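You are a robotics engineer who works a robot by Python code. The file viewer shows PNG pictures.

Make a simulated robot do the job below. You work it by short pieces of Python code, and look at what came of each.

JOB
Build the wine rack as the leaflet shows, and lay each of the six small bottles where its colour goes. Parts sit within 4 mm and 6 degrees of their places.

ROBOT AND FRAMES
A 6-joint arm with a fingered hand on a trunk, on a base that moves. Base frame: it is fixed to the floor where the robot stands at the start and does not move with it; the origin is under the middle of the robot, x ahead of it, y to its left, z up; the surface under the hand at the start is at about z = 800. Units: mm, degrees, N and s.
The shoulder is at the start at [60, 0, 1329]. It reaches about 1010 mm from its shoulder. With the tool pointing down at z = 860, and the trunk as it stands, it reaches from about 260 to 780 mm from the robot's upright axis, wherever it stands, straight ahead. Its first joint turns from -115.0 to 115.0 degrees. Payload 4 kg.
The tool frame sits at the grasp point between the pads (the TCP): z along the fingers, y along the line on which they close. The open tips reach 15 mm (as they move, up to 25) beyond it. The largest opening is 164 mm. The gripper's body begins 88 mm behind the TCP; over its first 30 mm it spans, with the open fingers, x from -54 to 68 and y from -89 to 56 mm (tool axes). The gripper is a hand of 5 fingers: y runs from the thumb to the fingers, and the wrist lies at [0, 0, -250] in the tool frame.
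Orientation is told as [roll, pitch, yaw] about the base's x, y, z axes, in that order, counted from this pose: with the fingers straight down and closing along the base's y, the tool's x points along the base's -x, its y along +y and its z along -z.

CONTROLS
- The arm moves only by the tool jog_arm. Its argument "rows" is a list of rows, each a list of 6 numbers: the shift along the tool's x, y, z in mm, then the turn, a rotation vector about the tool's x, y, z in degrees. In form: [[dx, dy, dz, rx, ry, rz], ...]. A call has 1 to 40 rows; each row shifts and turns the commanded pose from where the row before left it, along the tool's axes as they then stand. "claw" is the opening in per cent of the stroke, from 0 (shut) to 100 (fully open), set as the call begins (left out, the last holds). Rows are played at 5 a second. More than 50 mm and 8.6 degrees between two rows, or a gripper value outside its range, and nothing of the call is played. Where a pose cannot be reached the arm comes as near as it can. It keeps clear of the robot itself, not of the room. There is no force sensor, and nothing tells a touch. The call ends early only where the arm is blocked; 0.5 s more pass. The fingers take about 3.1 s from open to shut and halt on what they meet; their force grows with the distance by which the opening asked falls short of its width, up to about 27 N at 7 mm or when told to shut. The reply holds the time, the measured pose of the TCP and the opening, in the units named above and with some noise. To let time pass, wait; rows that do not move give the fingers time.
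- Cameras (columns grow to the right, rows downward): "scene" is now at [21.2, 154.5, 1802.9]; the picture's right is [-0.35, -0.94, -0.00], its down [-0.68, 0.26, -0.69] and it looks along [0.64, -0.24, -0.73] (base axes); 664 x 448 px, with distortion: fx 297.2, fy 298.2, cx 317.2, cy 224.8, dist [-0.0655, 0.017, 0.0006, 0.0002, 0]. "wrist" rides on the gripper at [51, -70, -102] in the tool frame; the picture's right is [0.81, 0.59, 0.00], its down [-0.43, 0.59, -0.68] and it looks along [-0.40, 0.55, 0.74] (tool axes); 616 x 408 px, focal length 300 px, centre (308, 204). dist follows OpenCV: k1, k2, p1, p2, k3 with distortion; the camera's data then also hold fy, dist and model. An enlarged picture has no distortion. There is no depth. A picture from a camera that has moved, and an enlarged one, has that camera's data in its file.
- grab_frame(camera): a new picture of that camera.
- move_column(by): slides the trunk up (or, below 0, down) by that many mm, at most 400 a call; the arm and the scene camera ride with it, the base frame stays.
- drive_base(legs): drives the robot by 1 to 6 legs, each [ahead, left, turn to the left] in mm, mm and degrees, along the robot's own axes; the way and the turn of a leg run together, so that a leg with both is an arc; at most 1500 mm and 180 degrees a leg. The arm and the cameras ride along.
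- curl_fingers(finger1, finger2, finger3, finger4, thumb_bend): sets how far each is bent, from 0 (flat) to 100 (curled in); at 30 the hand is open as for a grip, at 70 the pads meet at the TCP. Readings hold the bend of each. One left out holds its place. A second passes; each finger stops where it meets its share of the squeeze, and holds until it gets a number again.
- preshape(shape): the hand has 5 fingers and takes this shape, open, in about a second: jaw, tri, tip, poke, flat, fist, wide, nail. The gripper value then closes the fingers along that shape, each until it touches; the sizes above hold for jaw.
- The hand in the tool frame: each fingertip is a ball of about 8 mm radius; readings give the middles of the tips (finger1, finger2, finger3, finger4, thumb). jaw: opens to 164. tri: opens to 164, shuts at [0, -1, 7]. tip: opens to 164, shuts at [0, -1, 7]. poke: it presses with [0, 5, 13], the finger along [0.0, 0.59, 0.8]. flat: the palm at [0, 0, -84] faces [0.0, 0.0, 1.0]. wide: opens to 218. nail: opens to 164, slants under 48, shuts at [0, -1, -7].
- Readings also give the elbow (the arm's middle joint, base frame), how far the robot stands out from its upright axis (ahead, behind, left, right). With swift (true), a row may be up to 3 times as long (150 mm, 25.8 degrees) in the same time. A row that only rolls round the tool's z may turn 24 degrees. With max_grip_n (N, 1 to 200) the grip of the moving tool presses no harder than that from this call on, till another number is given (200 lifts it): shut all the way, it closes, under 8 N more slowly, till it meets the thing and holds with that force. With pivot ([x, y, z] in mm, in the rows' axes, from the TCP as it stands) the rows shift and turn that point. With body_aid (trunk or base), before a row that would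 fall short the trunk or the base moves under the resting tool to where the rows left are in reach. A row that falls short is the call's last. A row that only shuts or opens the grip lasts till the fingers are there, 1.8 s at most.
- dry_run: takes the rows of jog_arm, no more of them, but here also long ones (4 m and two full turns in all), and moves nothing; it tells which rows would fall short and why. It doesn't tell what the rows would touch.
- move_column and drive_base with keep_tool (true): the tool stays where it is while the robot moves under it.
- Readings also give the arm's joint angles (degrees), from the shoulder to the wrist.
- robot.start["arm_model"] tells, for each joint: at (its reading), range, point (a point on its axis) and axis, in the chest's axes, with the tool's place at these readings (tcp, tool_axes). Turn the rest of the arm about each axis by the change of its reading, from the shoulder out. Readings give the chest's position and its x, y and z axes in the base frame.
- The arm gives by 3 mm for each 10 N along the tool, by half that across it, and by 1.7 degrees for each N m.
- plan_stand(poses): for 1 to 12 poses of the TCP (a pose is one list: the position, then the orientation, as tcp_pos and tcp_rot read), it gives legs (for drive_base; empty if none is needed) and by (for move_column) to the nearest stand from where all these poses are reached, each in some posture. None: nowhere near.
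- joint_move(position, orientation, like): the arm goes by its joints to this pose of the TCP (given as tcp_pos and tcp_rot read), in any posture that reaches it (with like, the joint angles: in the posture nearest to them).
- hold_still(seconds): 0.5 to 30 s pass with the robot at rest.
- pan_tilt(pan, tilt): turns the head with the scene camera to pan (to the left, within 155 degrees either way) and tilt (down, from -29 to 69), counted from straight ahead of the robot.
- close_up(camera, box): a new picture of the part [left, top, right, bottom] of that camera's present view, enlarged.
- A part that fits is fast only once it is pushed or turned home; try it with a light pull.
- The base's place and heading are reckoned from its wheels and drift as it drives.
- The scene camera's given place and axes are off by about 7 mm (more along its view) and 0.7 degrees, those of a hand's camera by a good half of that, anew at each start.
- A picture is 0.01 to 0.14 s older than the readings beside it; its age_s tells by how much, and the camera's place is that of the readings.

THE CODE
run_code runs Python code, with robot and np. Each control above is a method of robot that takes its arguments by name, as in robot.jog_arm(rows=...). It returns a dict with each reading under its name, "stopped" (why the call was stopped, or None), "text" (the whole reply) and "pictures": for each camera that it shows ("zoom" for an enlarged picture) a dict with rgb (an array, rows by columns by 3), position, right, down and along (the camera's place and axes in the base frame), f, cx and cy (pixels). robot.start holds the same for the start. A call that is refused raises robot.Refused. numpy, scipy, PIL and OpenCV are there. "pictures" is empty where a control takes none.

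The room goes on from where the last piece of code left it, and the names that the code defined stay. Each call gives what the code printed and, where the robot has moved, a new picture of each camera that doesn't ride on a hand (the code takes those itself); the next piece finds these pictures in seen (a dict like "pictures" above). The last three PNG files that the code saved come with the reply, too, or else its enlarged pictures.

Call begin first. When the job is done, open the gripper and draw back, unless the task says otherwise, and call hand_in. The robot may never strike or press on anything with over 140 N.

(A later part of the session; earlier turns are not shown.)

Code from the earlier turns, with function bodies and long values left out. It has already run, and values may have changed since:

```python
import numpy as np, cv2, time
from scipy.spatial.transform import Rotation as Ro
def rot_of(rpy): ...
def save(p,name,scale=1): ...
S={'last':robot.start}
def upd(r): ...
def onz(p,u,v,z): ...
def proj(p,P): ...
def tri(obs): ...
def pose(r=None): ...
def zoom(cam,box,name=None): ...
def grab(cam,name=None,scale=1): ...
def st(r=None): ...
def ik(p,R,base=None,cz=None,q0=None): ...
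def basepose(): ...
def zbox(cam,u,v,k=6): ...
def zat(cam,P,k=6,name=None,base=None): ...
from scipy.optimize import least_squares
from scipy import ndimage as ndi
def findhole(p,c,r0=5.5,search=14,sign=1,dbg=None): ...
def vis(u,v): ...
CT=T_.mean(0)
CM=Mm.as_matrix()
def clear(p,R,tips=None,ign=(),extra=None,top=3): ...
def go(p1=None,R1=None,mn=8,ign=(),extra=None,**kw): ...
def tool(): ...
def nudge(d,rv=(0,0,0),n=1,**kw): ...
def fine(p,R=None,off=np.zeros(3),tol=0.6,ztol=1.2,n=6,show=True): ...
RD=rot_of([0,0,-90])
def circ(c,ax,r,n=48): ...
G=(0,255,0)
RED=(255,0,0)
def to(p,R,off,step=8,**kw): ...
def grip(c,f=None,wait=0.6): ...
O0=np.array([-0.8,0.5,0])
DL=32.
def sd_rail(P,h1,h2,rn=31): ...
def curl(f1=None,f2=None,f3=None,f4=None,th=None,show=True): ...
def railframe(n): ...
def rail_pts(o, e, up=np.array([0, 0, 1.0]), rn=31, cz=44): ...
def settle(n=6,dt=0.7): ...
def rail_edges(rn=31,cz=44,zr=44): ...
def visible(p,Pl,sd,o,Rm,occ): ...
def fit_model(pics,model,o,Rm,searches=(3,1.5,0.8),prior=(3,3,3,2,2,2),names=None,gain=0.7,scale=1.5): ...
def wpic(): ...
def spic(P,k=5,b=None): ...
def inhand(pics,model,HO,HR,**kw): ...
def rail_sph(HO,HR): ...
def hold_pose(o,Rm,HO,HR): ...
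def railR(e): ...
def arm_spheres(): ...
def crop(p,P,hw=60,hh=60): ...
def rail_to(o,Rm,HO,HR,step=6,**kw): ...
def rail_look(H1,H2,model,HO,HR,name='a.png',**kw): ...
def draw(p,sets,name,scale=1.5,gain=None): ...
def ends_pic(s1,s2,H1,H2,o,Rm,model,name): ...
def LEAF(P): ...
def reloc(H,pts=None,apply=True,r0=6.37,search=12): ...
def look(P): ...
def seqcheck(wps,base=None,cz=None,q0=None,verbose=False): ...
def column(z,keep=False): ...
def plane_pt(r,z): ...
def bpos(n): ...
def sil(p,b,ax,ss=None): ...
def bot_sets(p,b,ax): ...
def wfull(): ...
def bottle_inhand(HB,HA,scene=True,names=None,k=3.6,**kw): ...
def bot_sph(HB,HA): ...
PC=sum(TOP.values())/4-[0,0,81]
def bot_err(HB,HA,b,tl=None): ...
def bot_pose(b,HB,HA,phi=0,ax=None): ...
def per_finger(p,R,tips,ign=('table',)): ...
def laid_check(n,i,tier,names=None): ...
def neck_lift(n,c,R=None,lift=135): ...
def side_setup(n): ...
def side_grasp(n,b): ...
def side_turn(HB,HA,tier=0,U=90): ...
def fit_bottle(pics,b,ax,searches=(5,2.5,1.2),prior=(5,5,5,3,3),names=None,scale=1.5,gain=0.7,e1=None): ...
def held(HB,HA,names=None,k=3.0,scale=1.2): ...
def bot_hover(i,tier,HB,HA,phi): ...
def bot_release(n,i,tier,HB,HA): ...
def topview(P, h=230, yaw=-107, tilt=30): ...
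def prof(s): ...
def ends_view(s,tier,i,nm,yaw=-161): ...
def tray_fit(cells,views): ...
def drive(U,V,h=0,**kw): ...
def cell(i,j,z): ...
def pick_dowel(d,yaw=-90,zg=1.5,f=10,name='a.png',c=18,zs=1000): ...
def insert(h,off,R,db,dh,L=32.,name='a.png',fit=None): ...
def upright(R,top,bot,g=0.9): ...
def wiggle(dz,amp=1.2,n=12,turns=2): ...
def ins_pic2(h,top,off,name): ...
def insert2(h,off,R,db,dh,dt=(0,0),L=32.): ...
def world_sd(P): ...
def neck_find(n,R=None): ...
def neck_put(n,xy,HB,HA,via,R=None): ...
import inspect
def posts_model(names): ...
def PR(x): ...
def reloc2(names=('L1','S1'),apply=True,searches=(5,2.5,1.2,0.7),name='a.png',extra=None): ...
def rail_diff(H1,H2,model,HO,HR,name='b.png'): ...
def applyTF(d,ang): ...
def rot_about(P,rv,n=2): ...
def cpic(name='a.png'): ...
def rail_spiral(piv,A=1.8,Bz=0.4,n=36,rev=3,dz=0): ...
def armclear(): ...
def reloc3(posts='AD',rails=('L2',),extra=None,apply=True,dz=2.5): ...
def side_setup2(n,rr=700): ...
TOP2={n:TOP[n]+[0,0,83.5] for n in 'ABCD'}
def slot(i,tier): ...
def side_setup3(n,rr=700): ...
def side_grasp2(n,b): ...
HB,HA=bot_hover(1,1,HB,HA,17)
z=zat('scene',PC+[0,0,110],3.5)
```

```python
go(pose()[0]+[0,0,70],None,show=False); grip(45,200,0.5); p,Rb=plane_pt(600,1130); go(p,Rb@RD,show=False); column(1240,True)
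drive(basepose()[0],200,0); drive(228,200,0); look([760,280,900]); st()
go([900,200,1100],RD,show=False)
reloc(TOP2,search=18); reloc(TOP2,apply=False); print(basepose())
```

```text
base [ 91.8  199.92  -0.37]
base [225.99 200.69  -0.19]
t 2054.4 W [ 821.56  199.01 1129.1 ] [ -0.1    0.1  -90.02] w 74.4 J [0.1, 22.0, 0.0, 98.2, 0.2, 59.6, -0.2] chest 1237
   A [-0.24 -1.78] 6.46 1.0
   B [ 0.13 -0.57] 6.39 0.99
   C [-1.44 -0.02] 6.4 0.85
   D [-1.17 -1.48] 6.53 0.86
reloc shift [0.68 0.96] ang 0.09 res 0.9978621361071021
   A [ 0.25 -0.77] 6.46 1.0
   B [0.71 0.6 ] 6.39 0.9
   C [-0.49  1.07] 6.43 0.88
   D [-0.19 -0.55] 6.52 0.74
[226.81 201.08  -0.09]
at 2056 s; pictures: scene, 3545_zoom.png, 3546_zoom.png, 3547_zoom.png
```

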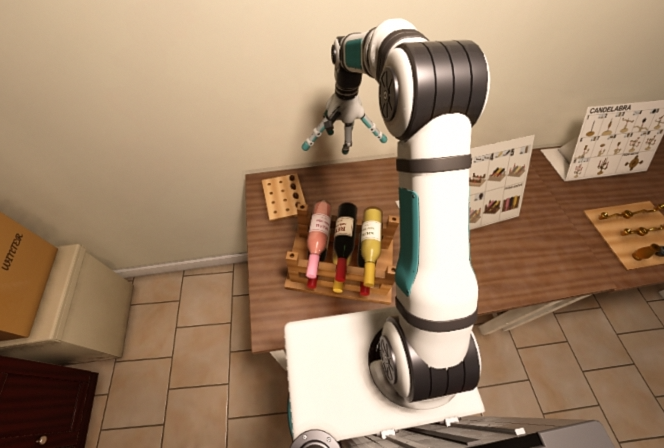

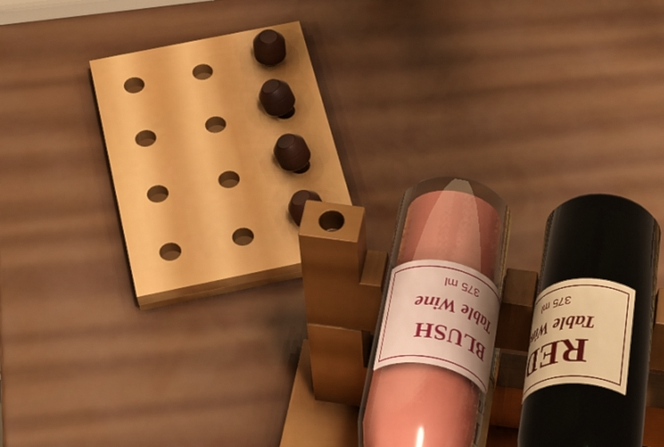

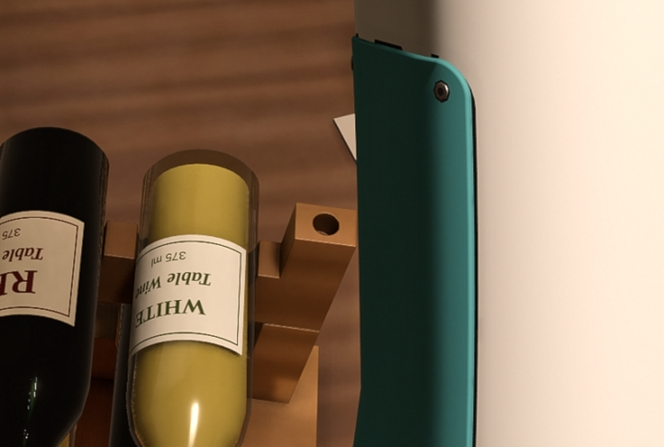

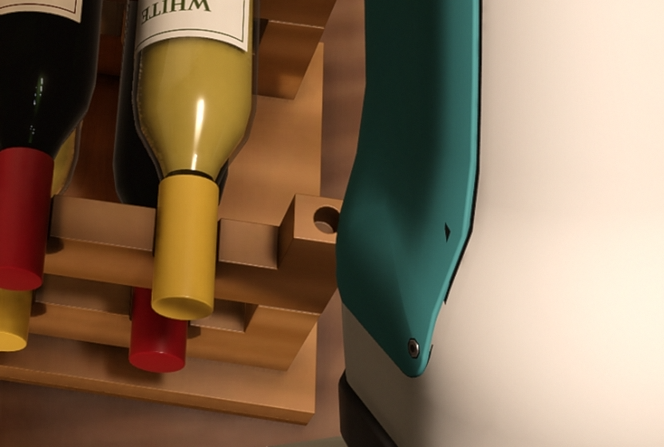

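```python
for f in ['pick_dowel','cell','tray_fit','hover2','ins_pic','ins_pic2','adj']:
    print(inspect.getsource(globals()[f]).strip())
print([cell(i,2,840) for i in range(4)], CT, CM, DL)
go([900,300,1080],RD,show=False); grip(25,200,0.5); go([915,330,960],RD); upd(robot.hold_still(seconds=0.5))
w=grab('wrist'); save(w['rgb'],'a.png')
z=zat('wrist',cell(2,2,825),3,None,w); draw(z,[],'b.png',1.6,0.5); cz1=z
```

```text
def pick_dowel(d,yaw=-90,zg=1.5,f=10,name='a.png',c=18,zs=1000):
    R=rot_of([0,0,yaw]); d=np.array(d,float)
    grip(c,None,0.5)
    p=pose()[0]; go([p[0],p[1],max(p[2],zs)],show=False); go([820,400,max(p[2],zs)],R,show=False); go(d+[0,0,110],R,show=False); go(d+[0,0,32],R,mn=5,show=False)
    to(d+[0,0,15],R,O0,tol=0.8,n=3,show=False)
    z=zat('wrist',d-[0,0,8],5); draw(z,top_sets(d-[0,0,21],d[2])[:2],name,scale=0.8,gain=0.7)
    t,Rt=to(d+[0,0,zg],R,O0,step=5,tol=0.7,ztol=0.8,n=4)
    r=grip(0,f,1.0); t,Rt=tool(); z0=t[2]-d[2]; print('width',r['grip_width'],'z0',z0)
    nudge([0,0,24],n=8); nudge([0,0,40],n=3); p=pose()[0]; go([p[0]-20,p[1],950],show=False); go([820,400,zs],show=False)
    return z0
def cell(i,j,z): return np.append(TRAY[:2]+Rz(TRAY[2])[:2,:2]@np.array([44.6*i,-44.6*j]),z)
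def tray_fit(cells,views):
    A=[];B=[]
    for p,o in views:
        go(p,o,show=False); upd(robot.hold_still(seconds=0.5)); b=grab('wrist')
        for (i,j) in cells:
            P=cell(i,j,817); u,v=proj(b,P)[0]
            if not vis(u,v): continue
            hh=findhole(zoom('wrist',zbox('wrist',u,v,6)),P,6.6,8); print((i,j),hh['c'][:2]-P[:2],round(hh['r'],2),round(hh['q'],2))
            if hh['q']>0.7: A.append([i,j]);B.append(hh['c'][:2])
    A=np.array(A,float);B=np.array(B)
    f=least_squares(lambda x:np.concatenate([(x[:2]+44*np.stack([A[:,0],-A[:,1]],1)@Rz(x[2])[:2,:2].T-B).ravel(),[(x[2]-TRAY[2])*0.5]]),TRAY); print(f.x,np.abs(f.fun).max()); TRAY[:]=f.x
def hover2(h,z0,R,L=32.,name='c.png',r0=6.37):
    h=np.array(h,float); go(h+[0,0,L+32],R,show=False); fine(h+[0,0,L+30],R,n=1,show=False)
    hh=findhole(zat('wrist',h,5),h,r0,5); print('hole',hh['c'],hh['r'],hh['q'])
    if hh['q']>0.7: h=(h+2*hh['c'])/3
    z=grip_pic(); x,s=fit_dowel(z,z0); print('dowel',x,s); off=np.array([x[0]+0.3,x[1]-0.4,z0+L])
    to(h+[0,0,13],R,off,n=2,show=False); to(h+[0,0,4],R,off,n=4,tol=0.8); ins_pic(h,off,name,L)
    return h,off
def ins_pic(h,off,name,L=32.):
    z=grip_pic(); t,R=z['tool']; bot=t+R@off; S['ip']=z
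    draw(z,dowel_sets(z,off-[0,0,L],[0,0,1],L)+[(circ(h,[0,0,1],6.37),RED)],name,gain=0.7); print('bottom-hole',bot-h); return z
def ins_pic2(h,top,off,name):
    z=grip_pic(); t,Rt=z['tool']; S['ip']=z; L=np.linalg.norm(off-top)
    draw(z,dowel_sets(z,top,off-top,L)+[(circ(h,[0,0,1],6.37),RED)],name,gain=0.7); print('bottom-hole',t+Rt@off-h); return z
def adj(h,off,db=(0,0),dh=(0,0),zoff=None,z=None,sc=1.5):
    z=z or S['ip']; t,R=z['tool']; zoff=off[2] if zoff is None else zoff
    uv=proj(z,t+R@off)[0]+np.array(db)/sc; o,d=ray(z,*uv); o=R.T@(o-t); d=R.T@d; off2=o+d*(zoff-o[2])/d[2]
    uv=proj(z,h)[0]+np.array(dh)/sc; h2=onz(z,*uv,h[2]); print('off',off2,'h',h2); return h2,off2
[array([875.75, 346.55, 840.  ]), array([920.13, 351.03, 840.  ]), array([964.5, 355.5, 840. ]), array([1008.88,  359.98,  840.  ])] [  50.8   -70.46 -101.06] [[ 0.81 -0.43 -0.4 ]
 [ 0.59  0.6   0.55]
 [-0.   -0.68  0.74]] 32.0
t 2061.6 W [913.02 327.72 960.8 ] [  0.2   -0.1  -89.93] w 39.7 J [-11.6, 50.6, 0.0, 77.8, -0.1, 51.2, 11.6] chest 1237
at 2062 s; pictures: scene, a.png, b.png
```

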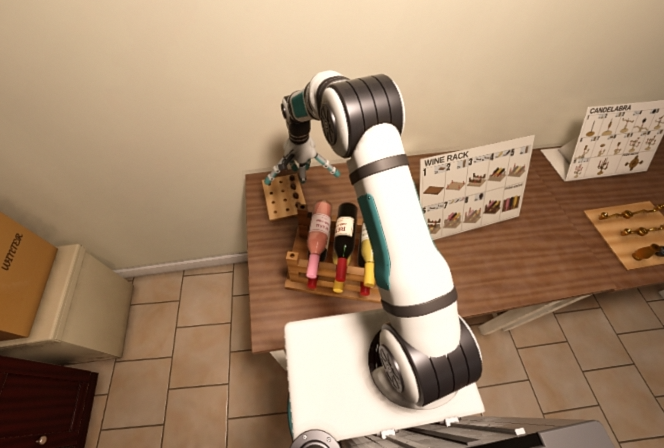

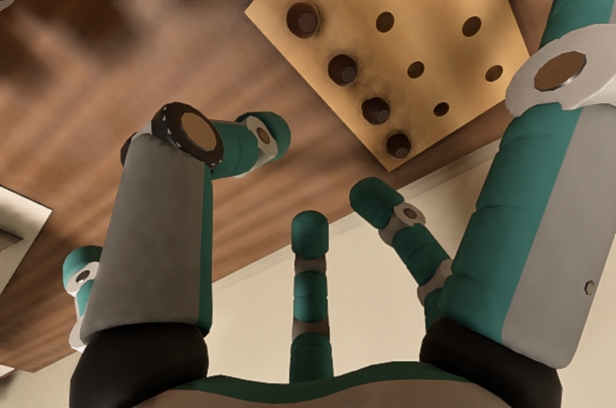

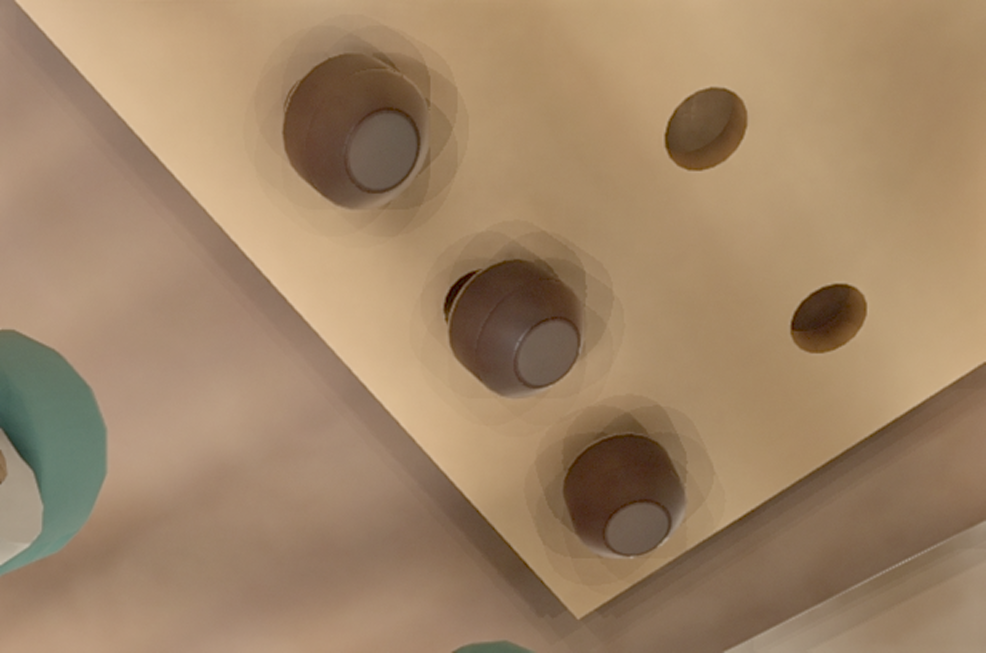

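```python
go([905,420,990],RD,show=False); grip(100,200,0.5); Rv=rot_of([0,0,-140]); go([905,480,960],Rv,show=False); go([905,485,880],Rv); upd(robot.hold_still(seconds=0.5))
w=grab('wrist'); save(w['rgb'],'a.png')
cz2=zat('wrist',cell(2,2,828),4,None,w); draw(cz2,[],'b.png',1.6,0.5)
cz3=zat('wrist',cell(0,2,828),5,None,w); draw(cz3,[],'c.png',1.6,0.5);
```

```text
t 2070.5 W [907.02 484.09 882.9 ] [   0.2    -0.4  -140.03] w 163.3 J [-24.7, 65.7, 0.0, 61.3, -0.3, 53.3, 74.8] chest 1237
at 2071 s; pictures: scene, a.png, b.png, c.png
```

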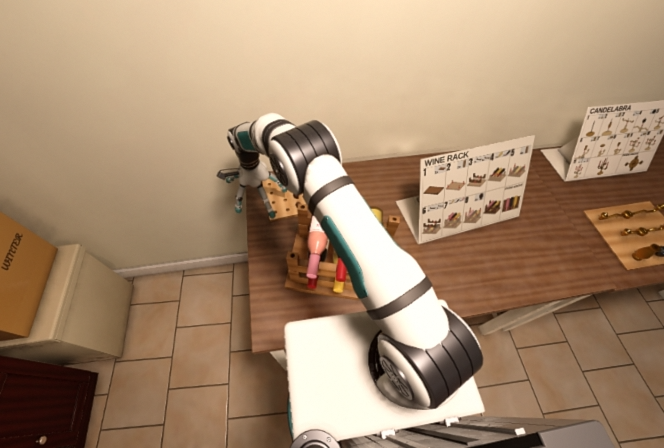

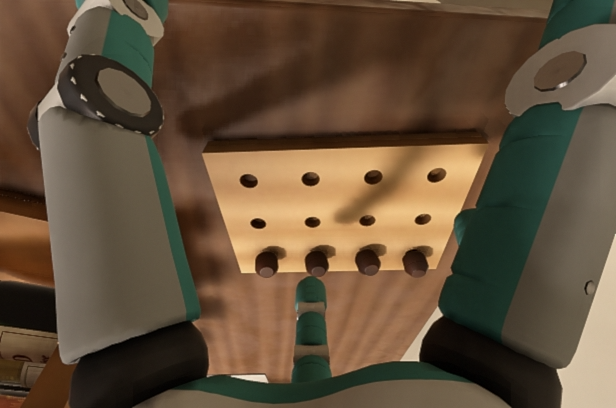

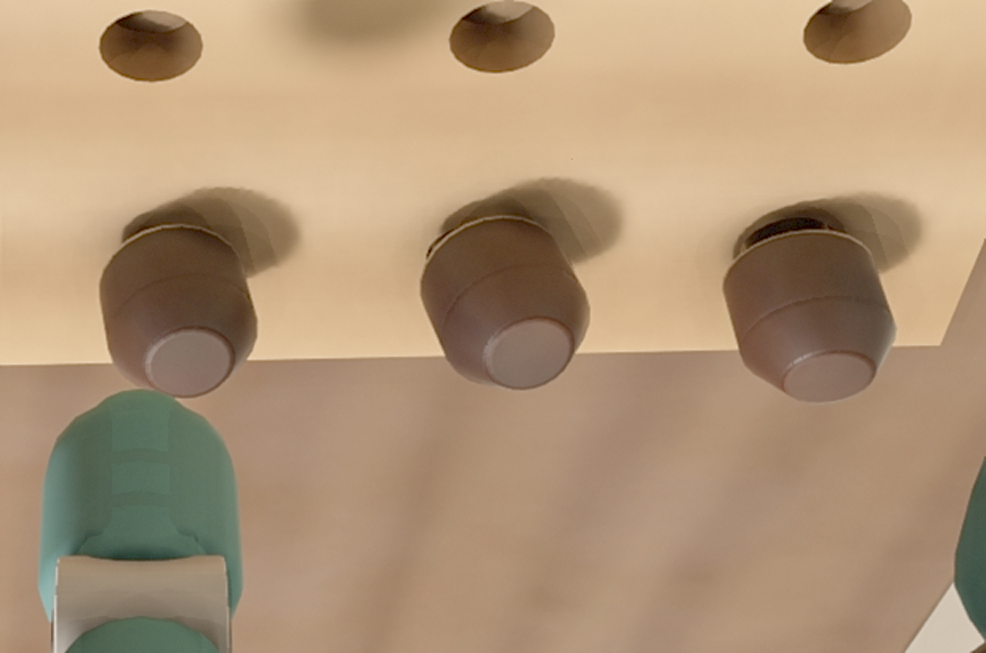

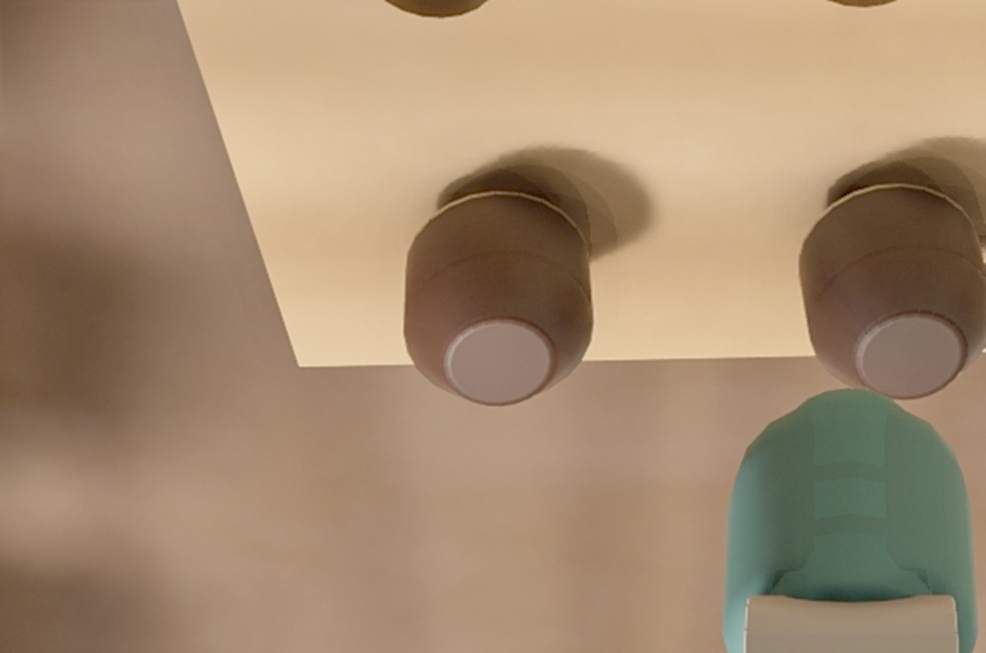

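```python
uv1={1:(382,150),2:(546,353),3:(638,528)}; uv2={1:(190,361),2:(529,354),3:(828,377)}; CT_={}
for i in (1,2,3):
    X,e=tri([(cz1,*(np.array(uv1[i])/1.6)),(cz2,*(np.array(uv2[i])/1.6))]); CT_[i]=X; print(i,X,e,X-cell(i,2,817))
CT_[0]=onz(cz3,500/1.6,362/1.6,CT_[1][2]); print(CT_[0],CT_[0]-cell(0,2,817))
for (i,j) in ((1,1),(2,1),(3,1)):
    hh=findhole(cz2,cell(i,j,817),6.6,6); print(i,j,hh['c']-cell(i,j,817),hh['r'],hh['q'])
CAP=dict(rt=5.8,hc=7.,r=10.,hk=18.,rp=5.95,L=32.)
def cap_sd(Q,top,ax,c=None):
    c=c or CAP; d=Q-top; s=d@ax; rr=np.linalg.norm(d-s[:,None]*ax,axis=1)
    rad=np.interp(s,[0,c['hc'],c['hk']],[c['rt'],c['r'],c['r']]); k=np.maximum(rr-rad,np.maximum(-s,s-c['hk']))
    return np.minimum(k,np.maximum(rr-c['rp'],np.maximum(-s,s-c['L'])))
def cap_pts(p,top,ax,c=None,peg=False):
    c=c or CAP; f1=np.cross(ax,[0.8,0.6,0.013]); f1/=np.linalg.norm(f1); f2=np.cross(ax,f1); th=np.linspace(0,2*np.pi,48,endpoint=False)
    rad=np.cos(th)[:,None]*f1+np.sin(th)[:,None]*f2; tg=np.cross(ax,rad)
    P=[top+c['rt']*rad,top+c['hc']*ax+c['r']*rad,top+c['hk']*ax+c['r']*rad]; T=[tg,tg,tg]
    segs=[(np.linspace(c['hc']+1,c['hk']-1,8),c['r'])]+([(np.linspace(c['hk']+1,c['L']-2,8),c['rp'])] if peg else [])
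    for ss,r in segs:
        C=top+ss[:,None]*ax; v=p['position']-C; w=v-(v@ax)[:,None]*ax; d=np.linalg.norm(w,axis=1); w/=d[:,None]; u=np.cross(ax,w); cc=np.clip(r/d,0,1)
        for k in (-1,1): P.append(C+r*(cc[:,None]*w+k*np.sqrt(1-cc*cc)[:,None]*u)); T.append(np.tile(ax,(len(ss),1)))
    if peg: P.append(top+(c['L']-1.2)*ax+c['rp']*rad); T.append(tg)
    return np.vstack(P),np.vstack(T)
def cap_vis(p,top,ax,c=None,peg=False,floor=None):
    P,T=cap_pts(p,top,ax,c,peg); cam=p['position']; D=cam-P; L=np.linalg.norm(D,axis=1); D/=L[:,None]; uv=proj(p,P); H,W=p['rgb'].shape[:2]
    ok=(uv[:,0]>8)&(uv[:,0]<W-8)&(uv[:,1]>8)&(uv[:,1]<H-8)
    for s in (1,2,3,5,8,12,17,23): ok&=cap_sd(P+D*s,top,ax,c)>-0.1
    if floor is not None: ok&=P[:,2]>floor
    if p.get('occ') is not None:
        for cc,rr in zip(*p['occ']):
            if np.linalg.norm(cc-cam)<rr+8: continue
            v=cc-P; s=(v*D).sum(1); d2=(v*v).sum(1)-s*s; ok&=~((d2<(rr+0.5)**2)&(s>-4)&(s<L))
    return ok
def fit_cap(pics,top,ax,searches=(2,1,0.5),prior=(3,3,3,8,8),shape=False,peg=False,names=None,scale=1.5,gain=0.55,floor=None,thr=0.04):
    t0=np.array(top,float); a0=np.array(ax,float)/np.linalg.norm(ax); e1=np.cross(a0,[0,1,0.01]); e1/=np.linalg.norm(e1); e2=np.cross(a0,e1); keys=['rt','hc','r','hk'] if shape else []
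    x=np.zeros(5+len(keys)); pr=np.array(list(prior)+[2]*len(keys))
    def PB(x):
        c=dict(CAP); 
        for k,v in zip(keys,x[5:]): c[k]+=v
        return t0+e1*x[0]+e2*x[1]+a0*x[2],Ro.from_rotvec(e1*x[3]+e2*x[4],degrees=True).apply(a0),c
    for sr in searches:
        b,a,c=PB(x); meas=[]
        for p in pics:
            ok=cap_vis(p,b,a,c,peg,floor); P,T=cap_pts(p,b,a,c,peg); P=P[ok];T=T[ok]
            if not len(P): continue
            uv=proj(p,P); tv=proj(p,P+0.3*T)-uv; tv/=np.linalg.norm(tv,axis=1)[:,None]; nv=np.stack([-tv[:,1],tv[:,0]],1); k=p['f']/((P-p['position'])@p['along'])
            im=np.log(ndi.gaussian_filter(p['rgb'].astype(np.float32),(0.7,0.7,0))+12); s_=np.linspace(-1,1,41); rng=np.maximum(sr*k,2.0); g=0
            sm=lambda X: np.stack([ndi.map_coordinates(im[...,c_],[X[...,1]-.5,X[...,0]-.5],order=1,mode='nearest') for c_ in range(3)],-1)
            for aa in (-2,-1,0,1,2):
                X=uv[:,None,:]+nv[:,None,:]*(s_[None,:,None]*rng[:,None,None])+tv[:,None,:]*aa; g=g+sm(X+nv[:,None,:]*1.2)-sm(X-nv[:,None,:]*1.2)
            g=np.linalg.norm(g,axis=-1)/5; j=g.argmax(1); gm=g.max(1); good=(gm>thr)&(j>0)&(j<40); idx=np.where(ok)[0][good]
            meas.append((p,idx,(uv+nv*(s_[j]*rng)[:,None])[good],nv[good],k[good],np.minimum(gm[good]/0.2,1)))
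        def rs(x):
            b,a,c=PB(x); return np.concatenate([((proj(p,cap_pts(p,b,a,c,peg)[0][idx])-tg)*nv).sum(1)/k*w for p,idx,tg,nv,k,w in meas]+[0.1*x/pr]*9)
        f=least_squares(rs,x,loss='soft_l1',f_scale=0.15); x=f.x
    b,a,c=PB(x); print('cap fit d',x,'n',[len(m_[1]) for m_ in meas],'inl',round(float(np.mean(np.abs(f.fun[:-9*len(x)])<0.25)),2))
    for p,nm in zip(pics,names or []):
        if nm: draw(p,[(cap_pts(p,b,a,c,peg)[0][cap_vis(p,b,a,c,peg,floor)],G)],nm,scale=scale,gain=gain)
    return (b,a,c) if shape else (b,a)
for i in (1,2,3):
    top=CT_[i]; ax=cell(i,2,812)-top
    b,a,c=fit_cap([cz1,cz2],top,ax,searches=(2.5,1.5,0.8,0.5),shape=True,names=['a.png','b.png'] if i==2 else None); print(b,a*57.3,c)
```

```text
1 [922.27 357.03 836.83] [0.22145156375074057, 0.2214515637510483] [ 2.15  6.   19.83]
2 [967.25 361.96 837.08] [0.3288336801907406, 0.3288336801906674] [ 2.75  6.46 20.08]
3 [1008.51  359.75  837.4 ] [0.49343325062303556, 0.4934332506234768] [-0.37 -0.23 20.4 ]
[877.64 352.53 836.83] [ 1.89  5.98 19.83]
1 1 [-1.59  1.44  0.  ] 6.594502998289753 1.0
2 1 [-1.71  1.62  0.  ] 6.598306979952496 0.975
3 1 [-1.84  1.76  0.  ] 6.577508881292836 0.7833333333333333
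cap fit d [ 0.07  0.06 -0.74 -3.18 -2.66 -0.14 -0.12  0.27 -0.83] n [108, 113] inl 0.76
[922.4  357.14 837.56] [ -7.36 -16.47 -54.39] {'rt': np.float64(5.662646714215247), 'hc': np.float64(6.878108054512453), 'r': np.float64(10.268081526299165), 'hk': np.float64(17.169323406753026), 'rp': 5.95, 'L': 32.0}
cap fit d [ 0.21 -0.22 -0.52 -3.32 -2.22 -0.04 -0.58  0.22 -0.73] n [114, 112] inl 0.66
[967.51 362.31 837.5 ] [ -8.14 -17.4  -53.98] {'rt': np.float64(5.758905588124379), 'hc': np.float64(6.418327911412495), 'r': np.float64(10.223031189764685), 'hk': np.float64(17.273345895093236), 'rp': 5.95, 'L': 32.0}
cap fit d [ 0.32  0.21 -0.   -0.25 -3.45 -0.3  -0.46  0.26 -0.59] n [85, 106] inl 0.82
[1008.83  359.54  837.41] [ -2.62   0.26 -57.24] {'rt': np.float64(5.49658200446596), 'hc': np.float64(6.536506498968567), 'r': np.float64(10.26377714872309), 'hk': np.float64(17.409610336024514), 'rp': 5.95, 'L': 32.0}
at 2071 s; pictures: a.png, b.png
```

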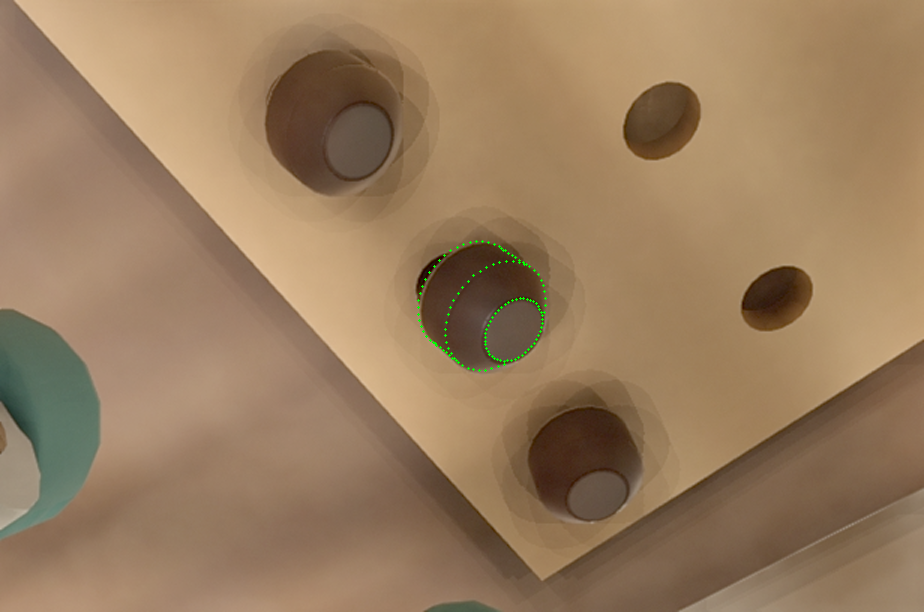

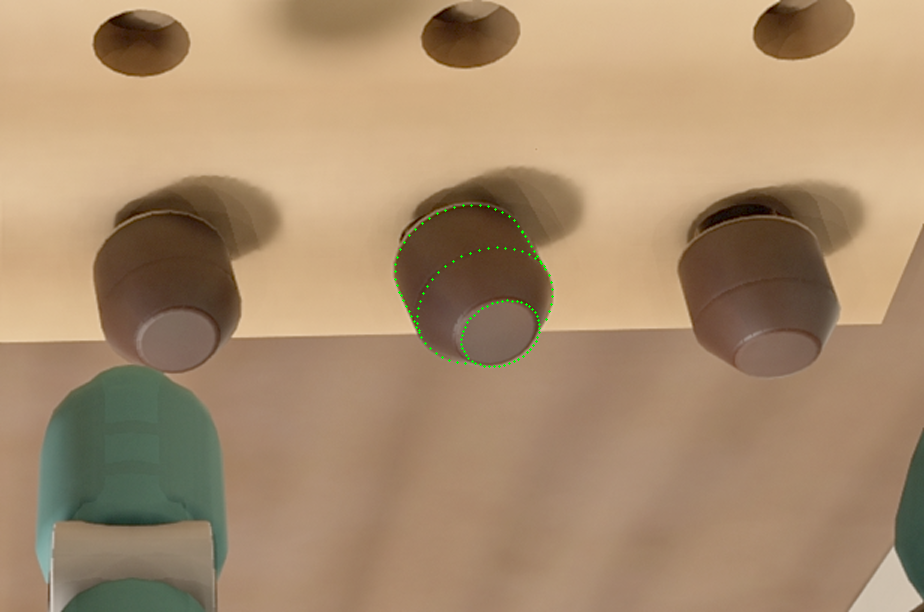

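```python
CAP.update(rt=5.6,hc=6.6,r=10.25,hk=17.3,rp=5.0,L=31.)
for (i,j) in ((2,1),(3,1)):
    a=findhole(cz1,cell(i,j,817),6.6,6); b=findhole(cz2,cell(i,j,817),6.6,6); X,e=tri([(cz1,*a['uv']),(cz2,*b['uv'])]); print(i,j,a['c']-cell(i,j,817),X-cell(i,j,817),e)
go([905,480,960],Rv,show=False); grip(24,200,0.5); go([880,400,980],RD,show=False)
d=cell(0,2,837.4)+[-1,1.3,0]; print(d, clear(d-[0,0,2.4],RD,top=4))
go(d+[0,0,70],RD,show=False); go(d+[0,0,32],RD,mn=5,show=False); fine(d+[0,0,30],RD,n=2)
upd(robot.hold_still(seconds=0.5)); w=grab('wrist')
for (i,j) in ((0,1),(1,1)):
    u,v=proj(w,cell(i,j,817))[0]; print(u,v,vis(u,v))
z=zat('wrist',d+[20,0,-10],2.5,None,w); z['occ']=arm_spheres()
draw(z,[(circ(cell(i,j,817)+[-1,1.3,0],[0,0,1],6.6),RED) for i in range(3) for j in (1,2)],'a.png',1.5,0.6); print(S['last']['fingertips'])
```

```text
2 1 [-1.16 -0.14  0.  ] [-0.87 -0.   -1.4 ] [0.34726036559269435, 0.34726036559272017]
3 1 [-0.91  0.12  0.  ] [-0.57  0.24 -1.28] [0.4264323803187194, 0.4264323803186888]
[874.75 347.85 837.4 ] [(2.8, 'tray'), (19.8, 'table'), (37.2, 'L2'), (37.4, 'L1')]
fine 2 at [875.35 346.62 866.8 ] err [ 0.6  -1.23 -0.6 ] rot [  0.11   0.19 -89.79]
374.958129400233 87.07357158094456 True
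417.1081087066922 143.36908625548998 True
[[112.9, -37.2, -10.7], [15.5, 22.6, 5.8], [-16.1, 21.5, 5.2], [-110.4, -36.5, -9.3], [0.6, -27.2, 7.2]]
at 2081 s; pictures: scene, a.png
```

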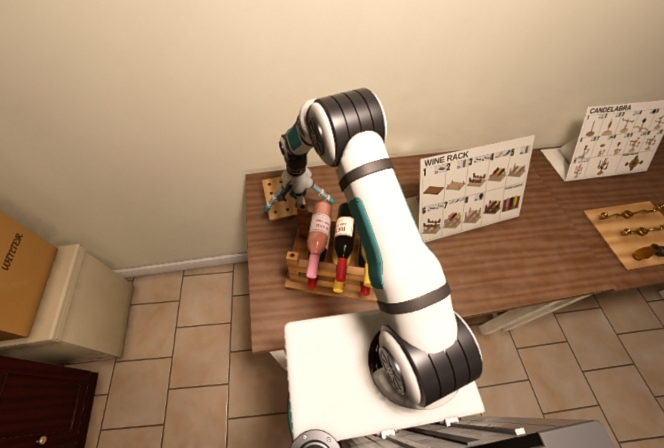

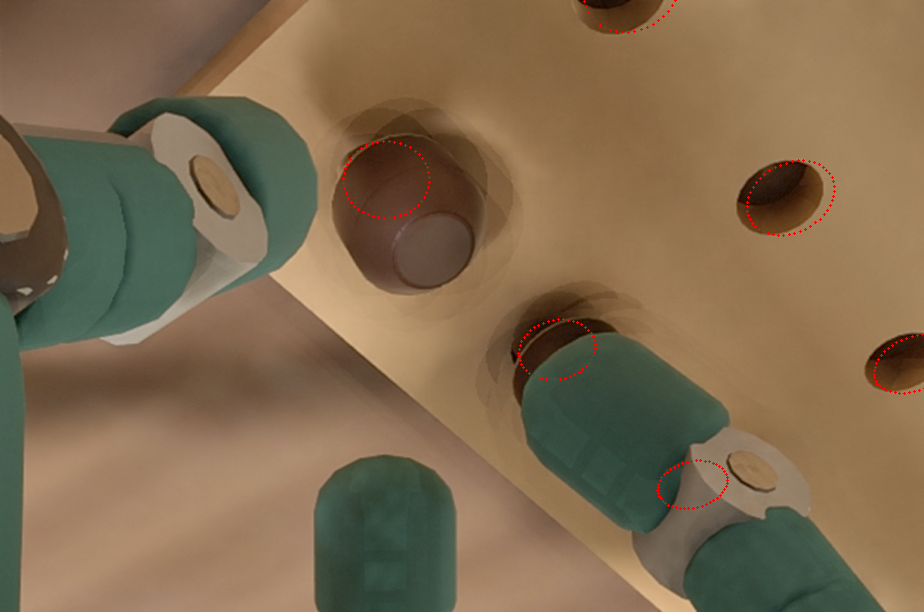

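```python
def cap_pic(k=3.2):
    z=zoom('wrist',zbox('wrist',308,172,k)); z['occ']=arm_spheres(); return z
def cap_inhand(top,ax,name='a.png',shape=False,peg=True,searches=(2.5,1.2,0.6),extra=(),prior=(1.2,1.2,2,6,6)):
    z=cap_pic(); t,Rt=z['tool']; S['ip']=z
    r=fit_cap([z]+list(extra),t+Rt@top,Rt@ax,searches=searches,prior=prior,peg=peg,names=[name],shape=shape)
    top,ax=Rt.T@(r[0]-t),Rt.T@r[1]; print('  in tool top',top,'ax',ax*57.3); return top,ax
d=cell(0,2,837.4)+[-1,0,0]
to(d+[0,0,15],RD,O0,tol=0.8,n=3,show=False); to(d+[0,0,-3],RD,O0,step=5,tol=0.7,ztol=0.8,n=4)
r=grip(0,10,1.2); t,Rt=tool(); print(r['grip_width'],r['fingertips'],t)
z=cap_pic(); draw(z,[],'a.png',1.3,0.55)
nudge([0,0,20],n=8); nudge([0,0,20],n=3); upd(robot.hold_still(seconds=0.5)); print(S['last']['grip_width'],S['last']['fingertips'])
z=cap_pic(); draw(z,[],'b.png',1.5,0.55);
```

```text
fine 0 at [874.72 347.16 835.09] err [-0.03  0.61  0.69] rot [ -0.08  -0.01 -89.74]
16.6 [[89.5, -29.2, 4.9], [9.5, 13.7, 7.0], [-8.6, 11.9, 5.9], [-94.5, -30.9, 2.4], [-0.3, -14.9, 6.4]] [874.19 348.12 835.  ]
16.1 [[89.2, -28.9, 5.2], [9.5, 13.7, 7.0], [-8.6, 11.9, 5.9], [-92.3, -31.2, 4.3], [0.4, -14.2, 6.9]]
at 2091 s; pictures: scene, a.png, b.png
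```

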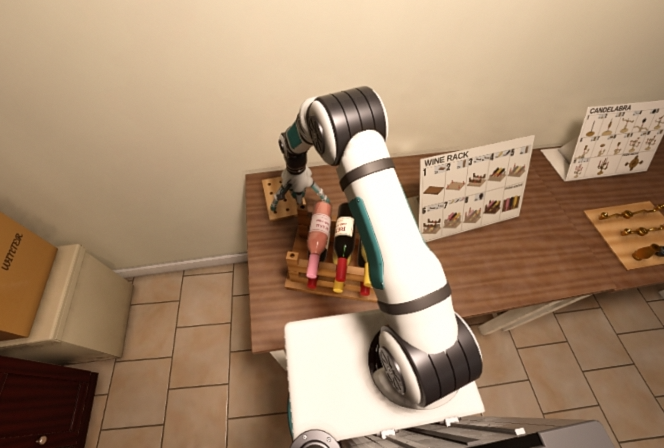

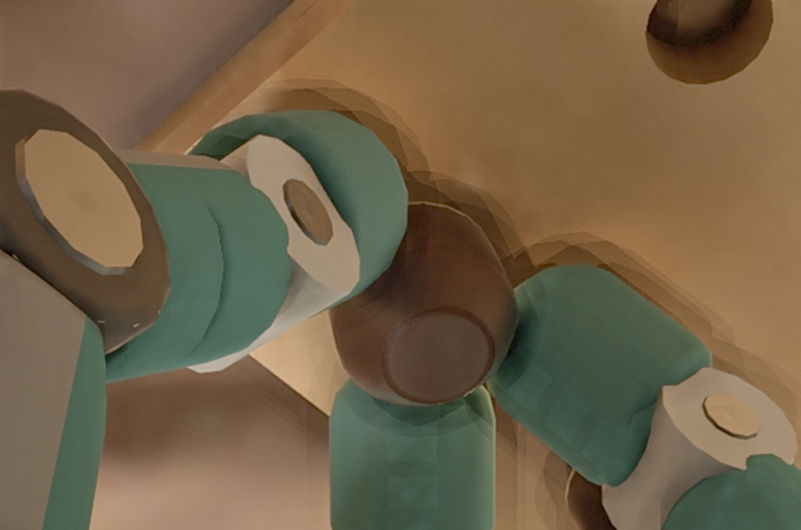

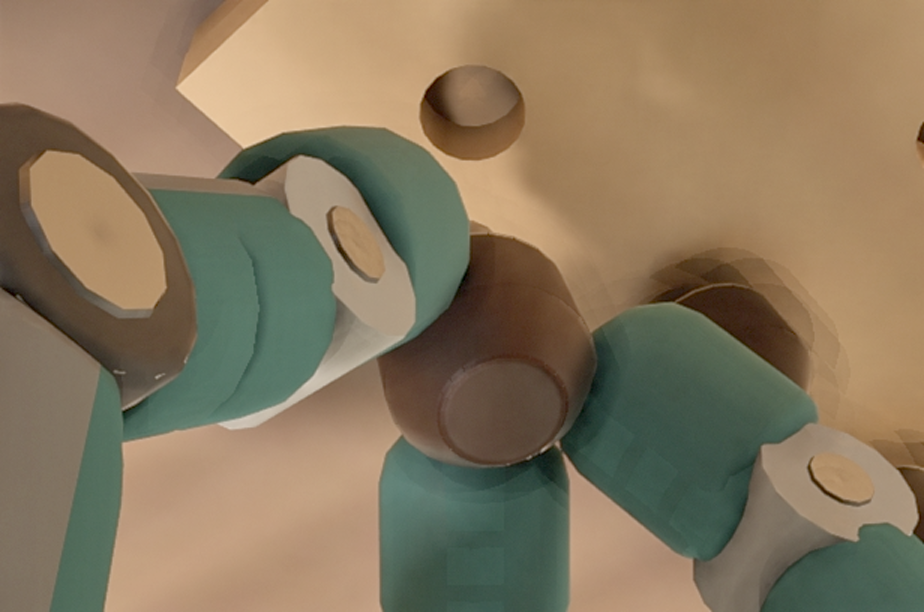

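```python
top,ax=cap_inhand(np.array([1.5,-0.5,-2.4]),np.array([-0.15,0.0,1]),peg=False,name='c.png',prior=(1.5,1.5,1.5,10,10))
p=pose()[0]; go([p[0]+10,p[1],960],show=False); go([880,380,1100],show=False); go([720,330,1200],show=False)
Rs_=Ro.from_rotvec([0,-35,0],degrees=True).as_matrix()@RD
Rs_=Ro.from_rotvec([55,0,0],degrees=True).as_matrix()@RD
print(seqcheck([pose(),([640,420,1250],Rs_)]))
go([640,420,1250],Rs_,astep=5); look([640,420,1250]); upd(robot.hold_still(seconds=0.5))
t,Rt=tool(); s=spic(t+Rt@np.array([0,0,10.]),6); q=crop(s,t+Rt@np.array([0,0,10.]),130,110); draw(q,[],'a.png',3.5,0.6);
```

```text
cap fit d [-0.88 -1.97 -2.31 -3.25  2.6 ] n [102] inl 0.84
  in tool top [ 3.79 -1.37 -4.39] ax [-11.7    2.59  56.03]
[11.8]
t 2099.5 W [ 638.03  419.32 1248.3 ] [ -0.2   54.8  -90.53] w 16.4 J [-2.3, -6.3, 0.0, 131.1, 61.0, 69.0, -28.4] chest 1238
at 2101 s; pictures: scene, c.png, a.png
```

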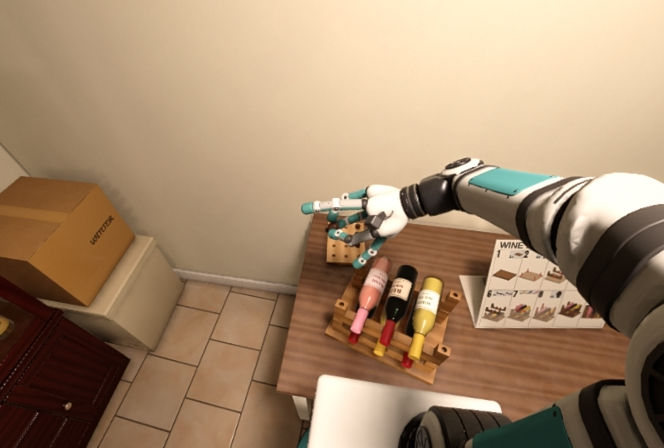

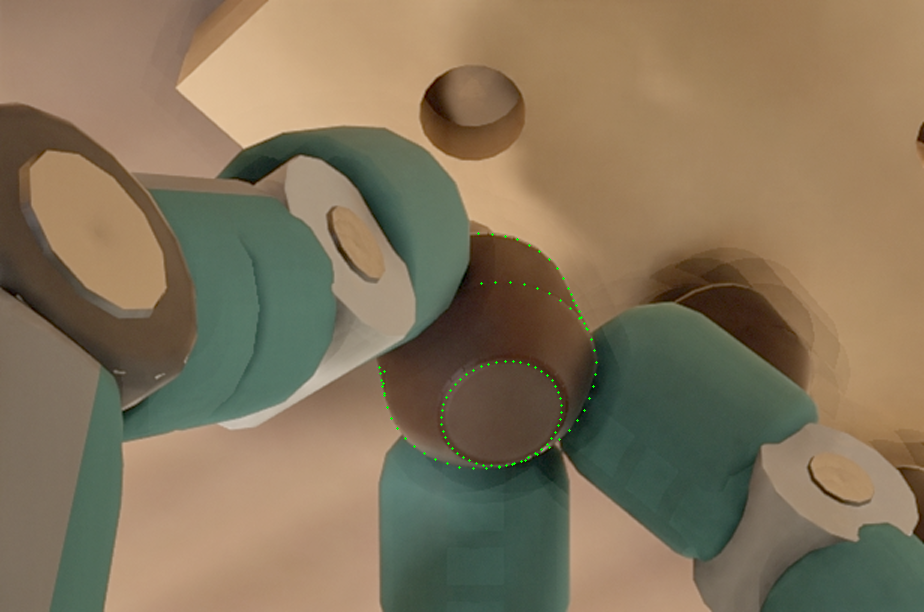

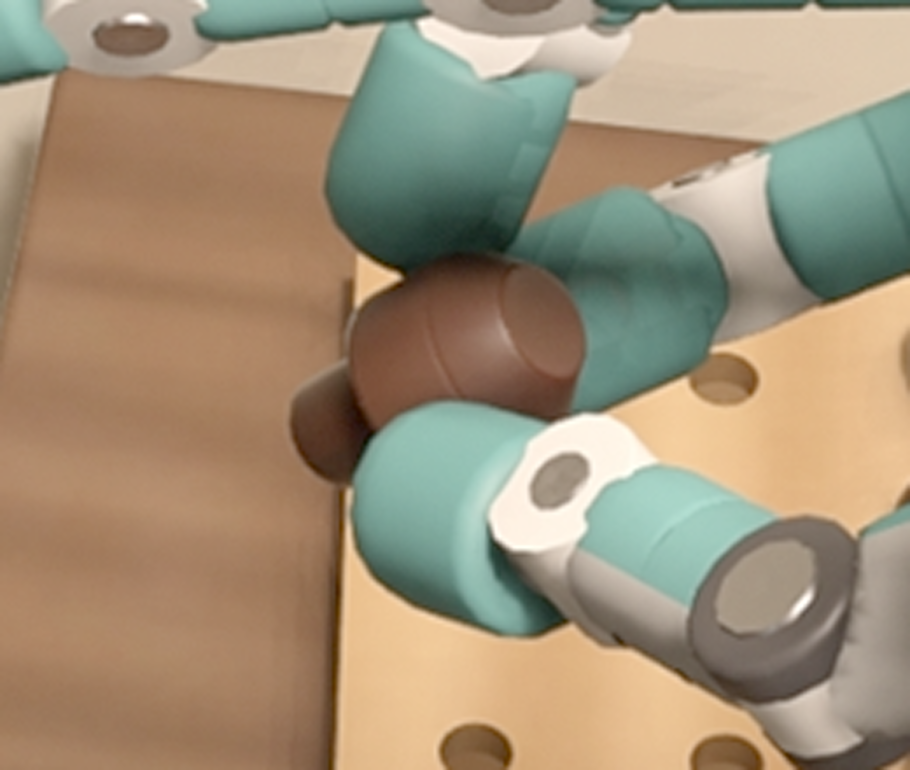

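```python
t,Rt=tool(); q=crop(s,t+Rt@np.array([0,0,10.]),130,110); C,r=q['occ']; 
CAP.update(rp=5.9,L=31.)
ims=[]
b,a=fit_cap([q],t+Rt@top,Rt@ax,searches=(3,2,1,0.6),prior=(3,3,3,6,6),peg=False)
print(Rt.T@(b-t),Rt.T@a*57.3)
for L in (29,31,33):
    c_=dict(CAP,L=L); ims.append(draw(crop(q,b+15*a,65,55),[(cap_pts(q,b,a,c_,True)[0][cap_vis(dict(q,occ=None),b,a,c_,True)],G),(circ(b+L*a,a,4.75,16),RED)],None,3.2,0.6))
save(np.hstack(ims),'a.png')
top2,ax2=cap_inhand(top,ax,peg=False,name='b.png',prior=(1.5,1.5,1.5,10,10)); print(S['last']['fingertips'])
```

```text
cap fit d [ 1.84 -0.73  1.1  -2.13  1.  ] n [75] inl 0.79
[ 4.38  0.48 -3.23] [-13.71   3.69  55.51]
cap fit d [-0.18 -0.21 -0.59 -0.36 -0.01] n [108] inl 0.73
  in tool top [ 4.1  -1.59 -4.92] ax [-12.05   2.6   55.96]
[[89.2, -28.9, 5.2], [9.5, 13.7, 7.0], [-8.6, 11.9, 5.9], [-92.3, -31.2, 4.3], [-0.7, -15.2, 6.6]]
at 2101 s; pictures: a.png, b.png
```

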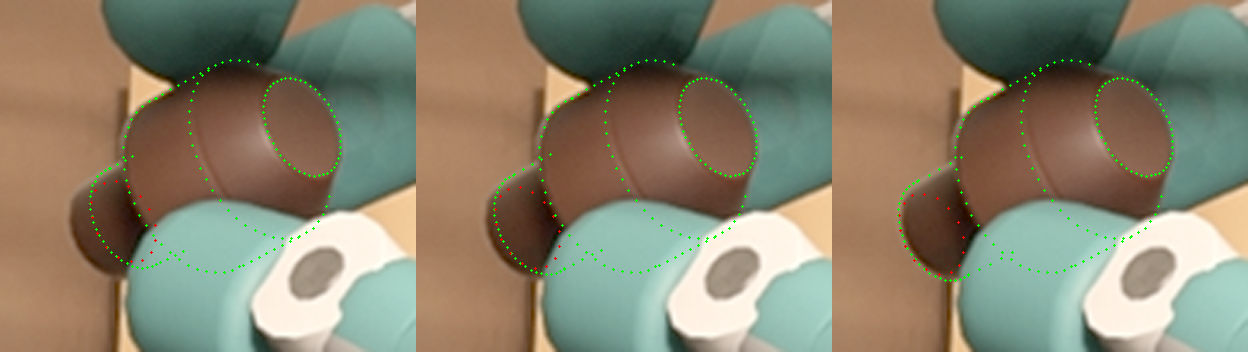

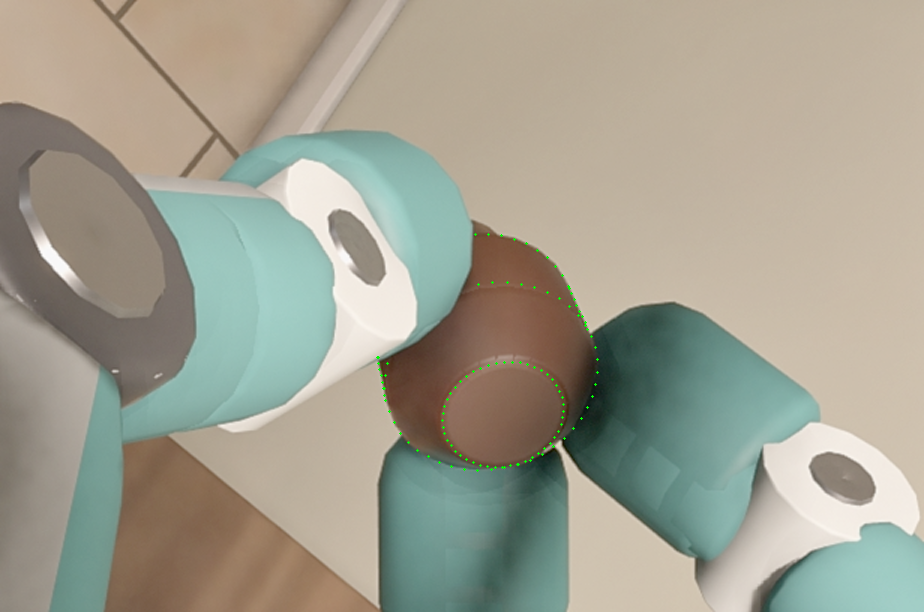

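```python
CAP.update(rp=5.85,L=32.5)
def cap_R(yaw,ax):
    R=rot_of([0,0,yaw]); a=R@ax; v=np.cross(a,[0,0,-1.]); n=np.linalg.norm(v); return Ro.from_rotvec(v/max(n,1e-9)*np.arcsin(n)).as_matrix()@R
def cap_sph(top,ax): return np.array([top+9*ax,top+27*ax]),np.array([11,6.5])
def hole_obs(h,store,search=4):
    upd(robot.hold_still(seconds=0.5)); z=zat('wrist',h,5.5); hh=findhole(z,h,6.37,search); print('  hole',hh['c']-h,round(hh['r'],2),round(hh['q'],2))
    if hh['q']>0.7: store.append((z,*hh['uv']))
    return hh
top=np.array([3.4,-0.7,-3.6]); ax=np.array([-12.4,2.9,55.85]); ax/=np.linalg.norm(ax); bot=top+32.5*ax; EXC=cap_sph(top,ax)
h=TOP2['B']+[0.7,0.6,0]; go([700,340,1150],RD,astep=5,show=False); look([680,300,985])
HS={n:[] for n in 'ABCD'}
for yaw,dz in ((-70,45),(-128,45),(-128,26)):
    R=cap_R(yaw,ax); go(h+[0,0,dz]-R@bot,R,extra=EXC,astep=5,show=False); hh=hole_obs(h,HS['B'])
print(tri(HS['B'])); st(); print(clear(h+[0,0,-13]-R@bot,R,top=4), per_finger(h+[0,0,-13]-R@bot,R,S['last']['fingertips']))
z=cap_pic(); t,Rt=z['tool']; draw(z,[(cap_pts(z,t+Rt@top,Rt@ax,None,True)[0],G),(circ(hh['c'],[0,0,1],6.37),RED)],'a.png',1.5,0.55)
s=spic(h+[0,0,20],6); draw(crop(s,h+[0,0,20],80,70),[(cap_pts(s,t+Rt@top,Rt@ax,None,True)[0][::2],G),(circ(hh['c'],[0,0,1],6.37),RED)],'b.png',4,0.6);
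```

```text
hole [-0.64 -0.16  0.  ] 6.55 0.66
  hole [-0.35 -0.4   0.  ] 6.25 0.61
  hole [-0.68 -0.31  0.  ] 6.05 0.47
Traceback (most recent call last):
  File "code197", line 14, in <module>
    print(tri(HS['B'])); st(); print(clear(h+[0,0,-13]-R@bot,R,top=4), per_finger(h+[0,0,-13]-R@bot,R,S['last']['fingertips']))
          ~~~^^^^^^^^^
  File "code3", line 31, in tri
    X=np.linalg.solve(A,b)
numpy.linalg.LinAlgError: Singular matrix
at 2111 s; pictures: scene, 3619_zoom.png, 3623_zoom.png, 3627_zoom.png
```

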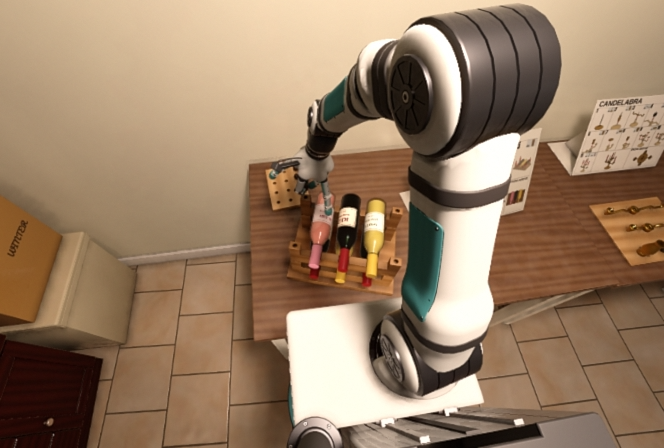

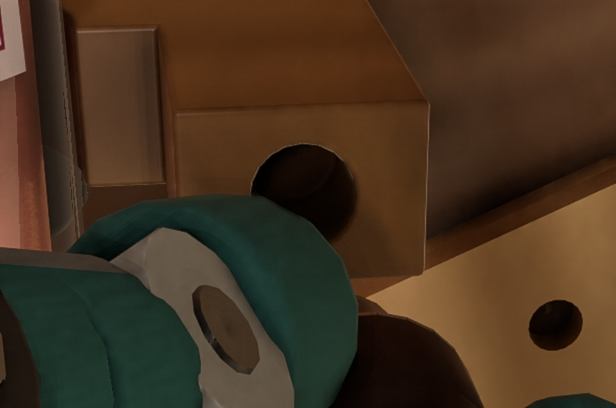

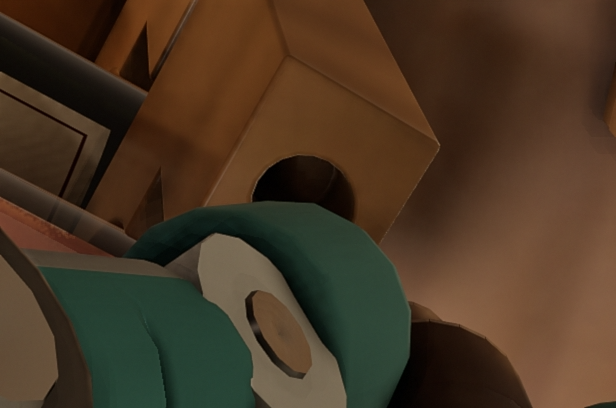

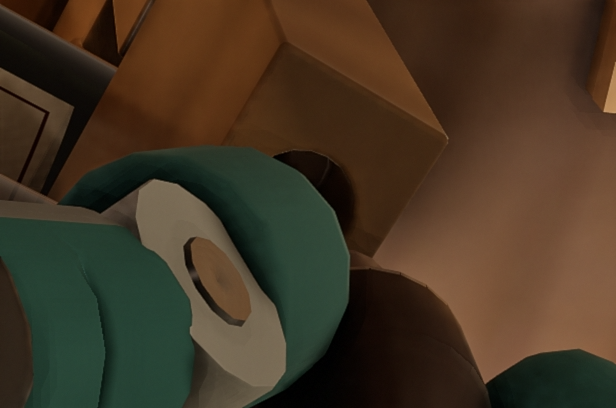

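```python
h=h+[-0.55,-0.3,0]
print(clear(h+[0,0,-12]-R@bot,R,top=4), per_finger(h+[0,0,-12]-R@bot,R,S['last']['fingertips']))
def cap_view(h,top,ax,name='a.png'):
    upd(robot.hold_still(seconds=0.5)); z=cap_pic(); t,Rt=z['tool']; b,a=t+Rt@top,Rt@ax; S['ip']=z
    i1=draw(crop(z,b+20*a,150,150),[(cap_pts(z,b,a,None,True)[0][cap_vis(z,b,a,None,True)],G),(circ(h,[0,0,1],6.37),RED)],None,2,0.5)
    s=spic(h+[0,0,15],6); q=crop(s,h+[0,0,12],60,60)
    i2=draw(q,[(cap_pts(s,b,a,None,True)[0][cap_vis(dict(s,occ=None),b,a,None,True)],G),(circ(h,[0,0,1],6.37),RED)],None,5,0.6)
    hh=min(i1.shape[0],i2.shape[0]); save(np.hstack([i1[:hh],i2[:hh]]),name); print('bottom-hole',b+32.5*a-h,'tilt',a*57.3)
to(h+[0,0,12],R,bot,n=2,show=False); to(h+[0,0,3],R,bot,n=4,tol=0.5,step=4); cap_view(h,top,ax)
```

```text
[(-0.9, 'laidP'), (-0.0, 'L2'), (30.5, 'laidR2'), (78.8, 'laidR3')] ['L2 72.4', 'L2 3.3', 'L2 -0.0', 'laidP -0.9', 'L2 3.1']
fine 4 at [752.37 341.25 987.23] err [ 0.52 -1.25 -1.27] rot [  -3.25   12.53 -128.38]
bottom-hole [ 0.47 -1.27  1.63] tilt [ -0.2    0.19 -57.3 ]
at 2117 s; pictures: scene, a.png
```

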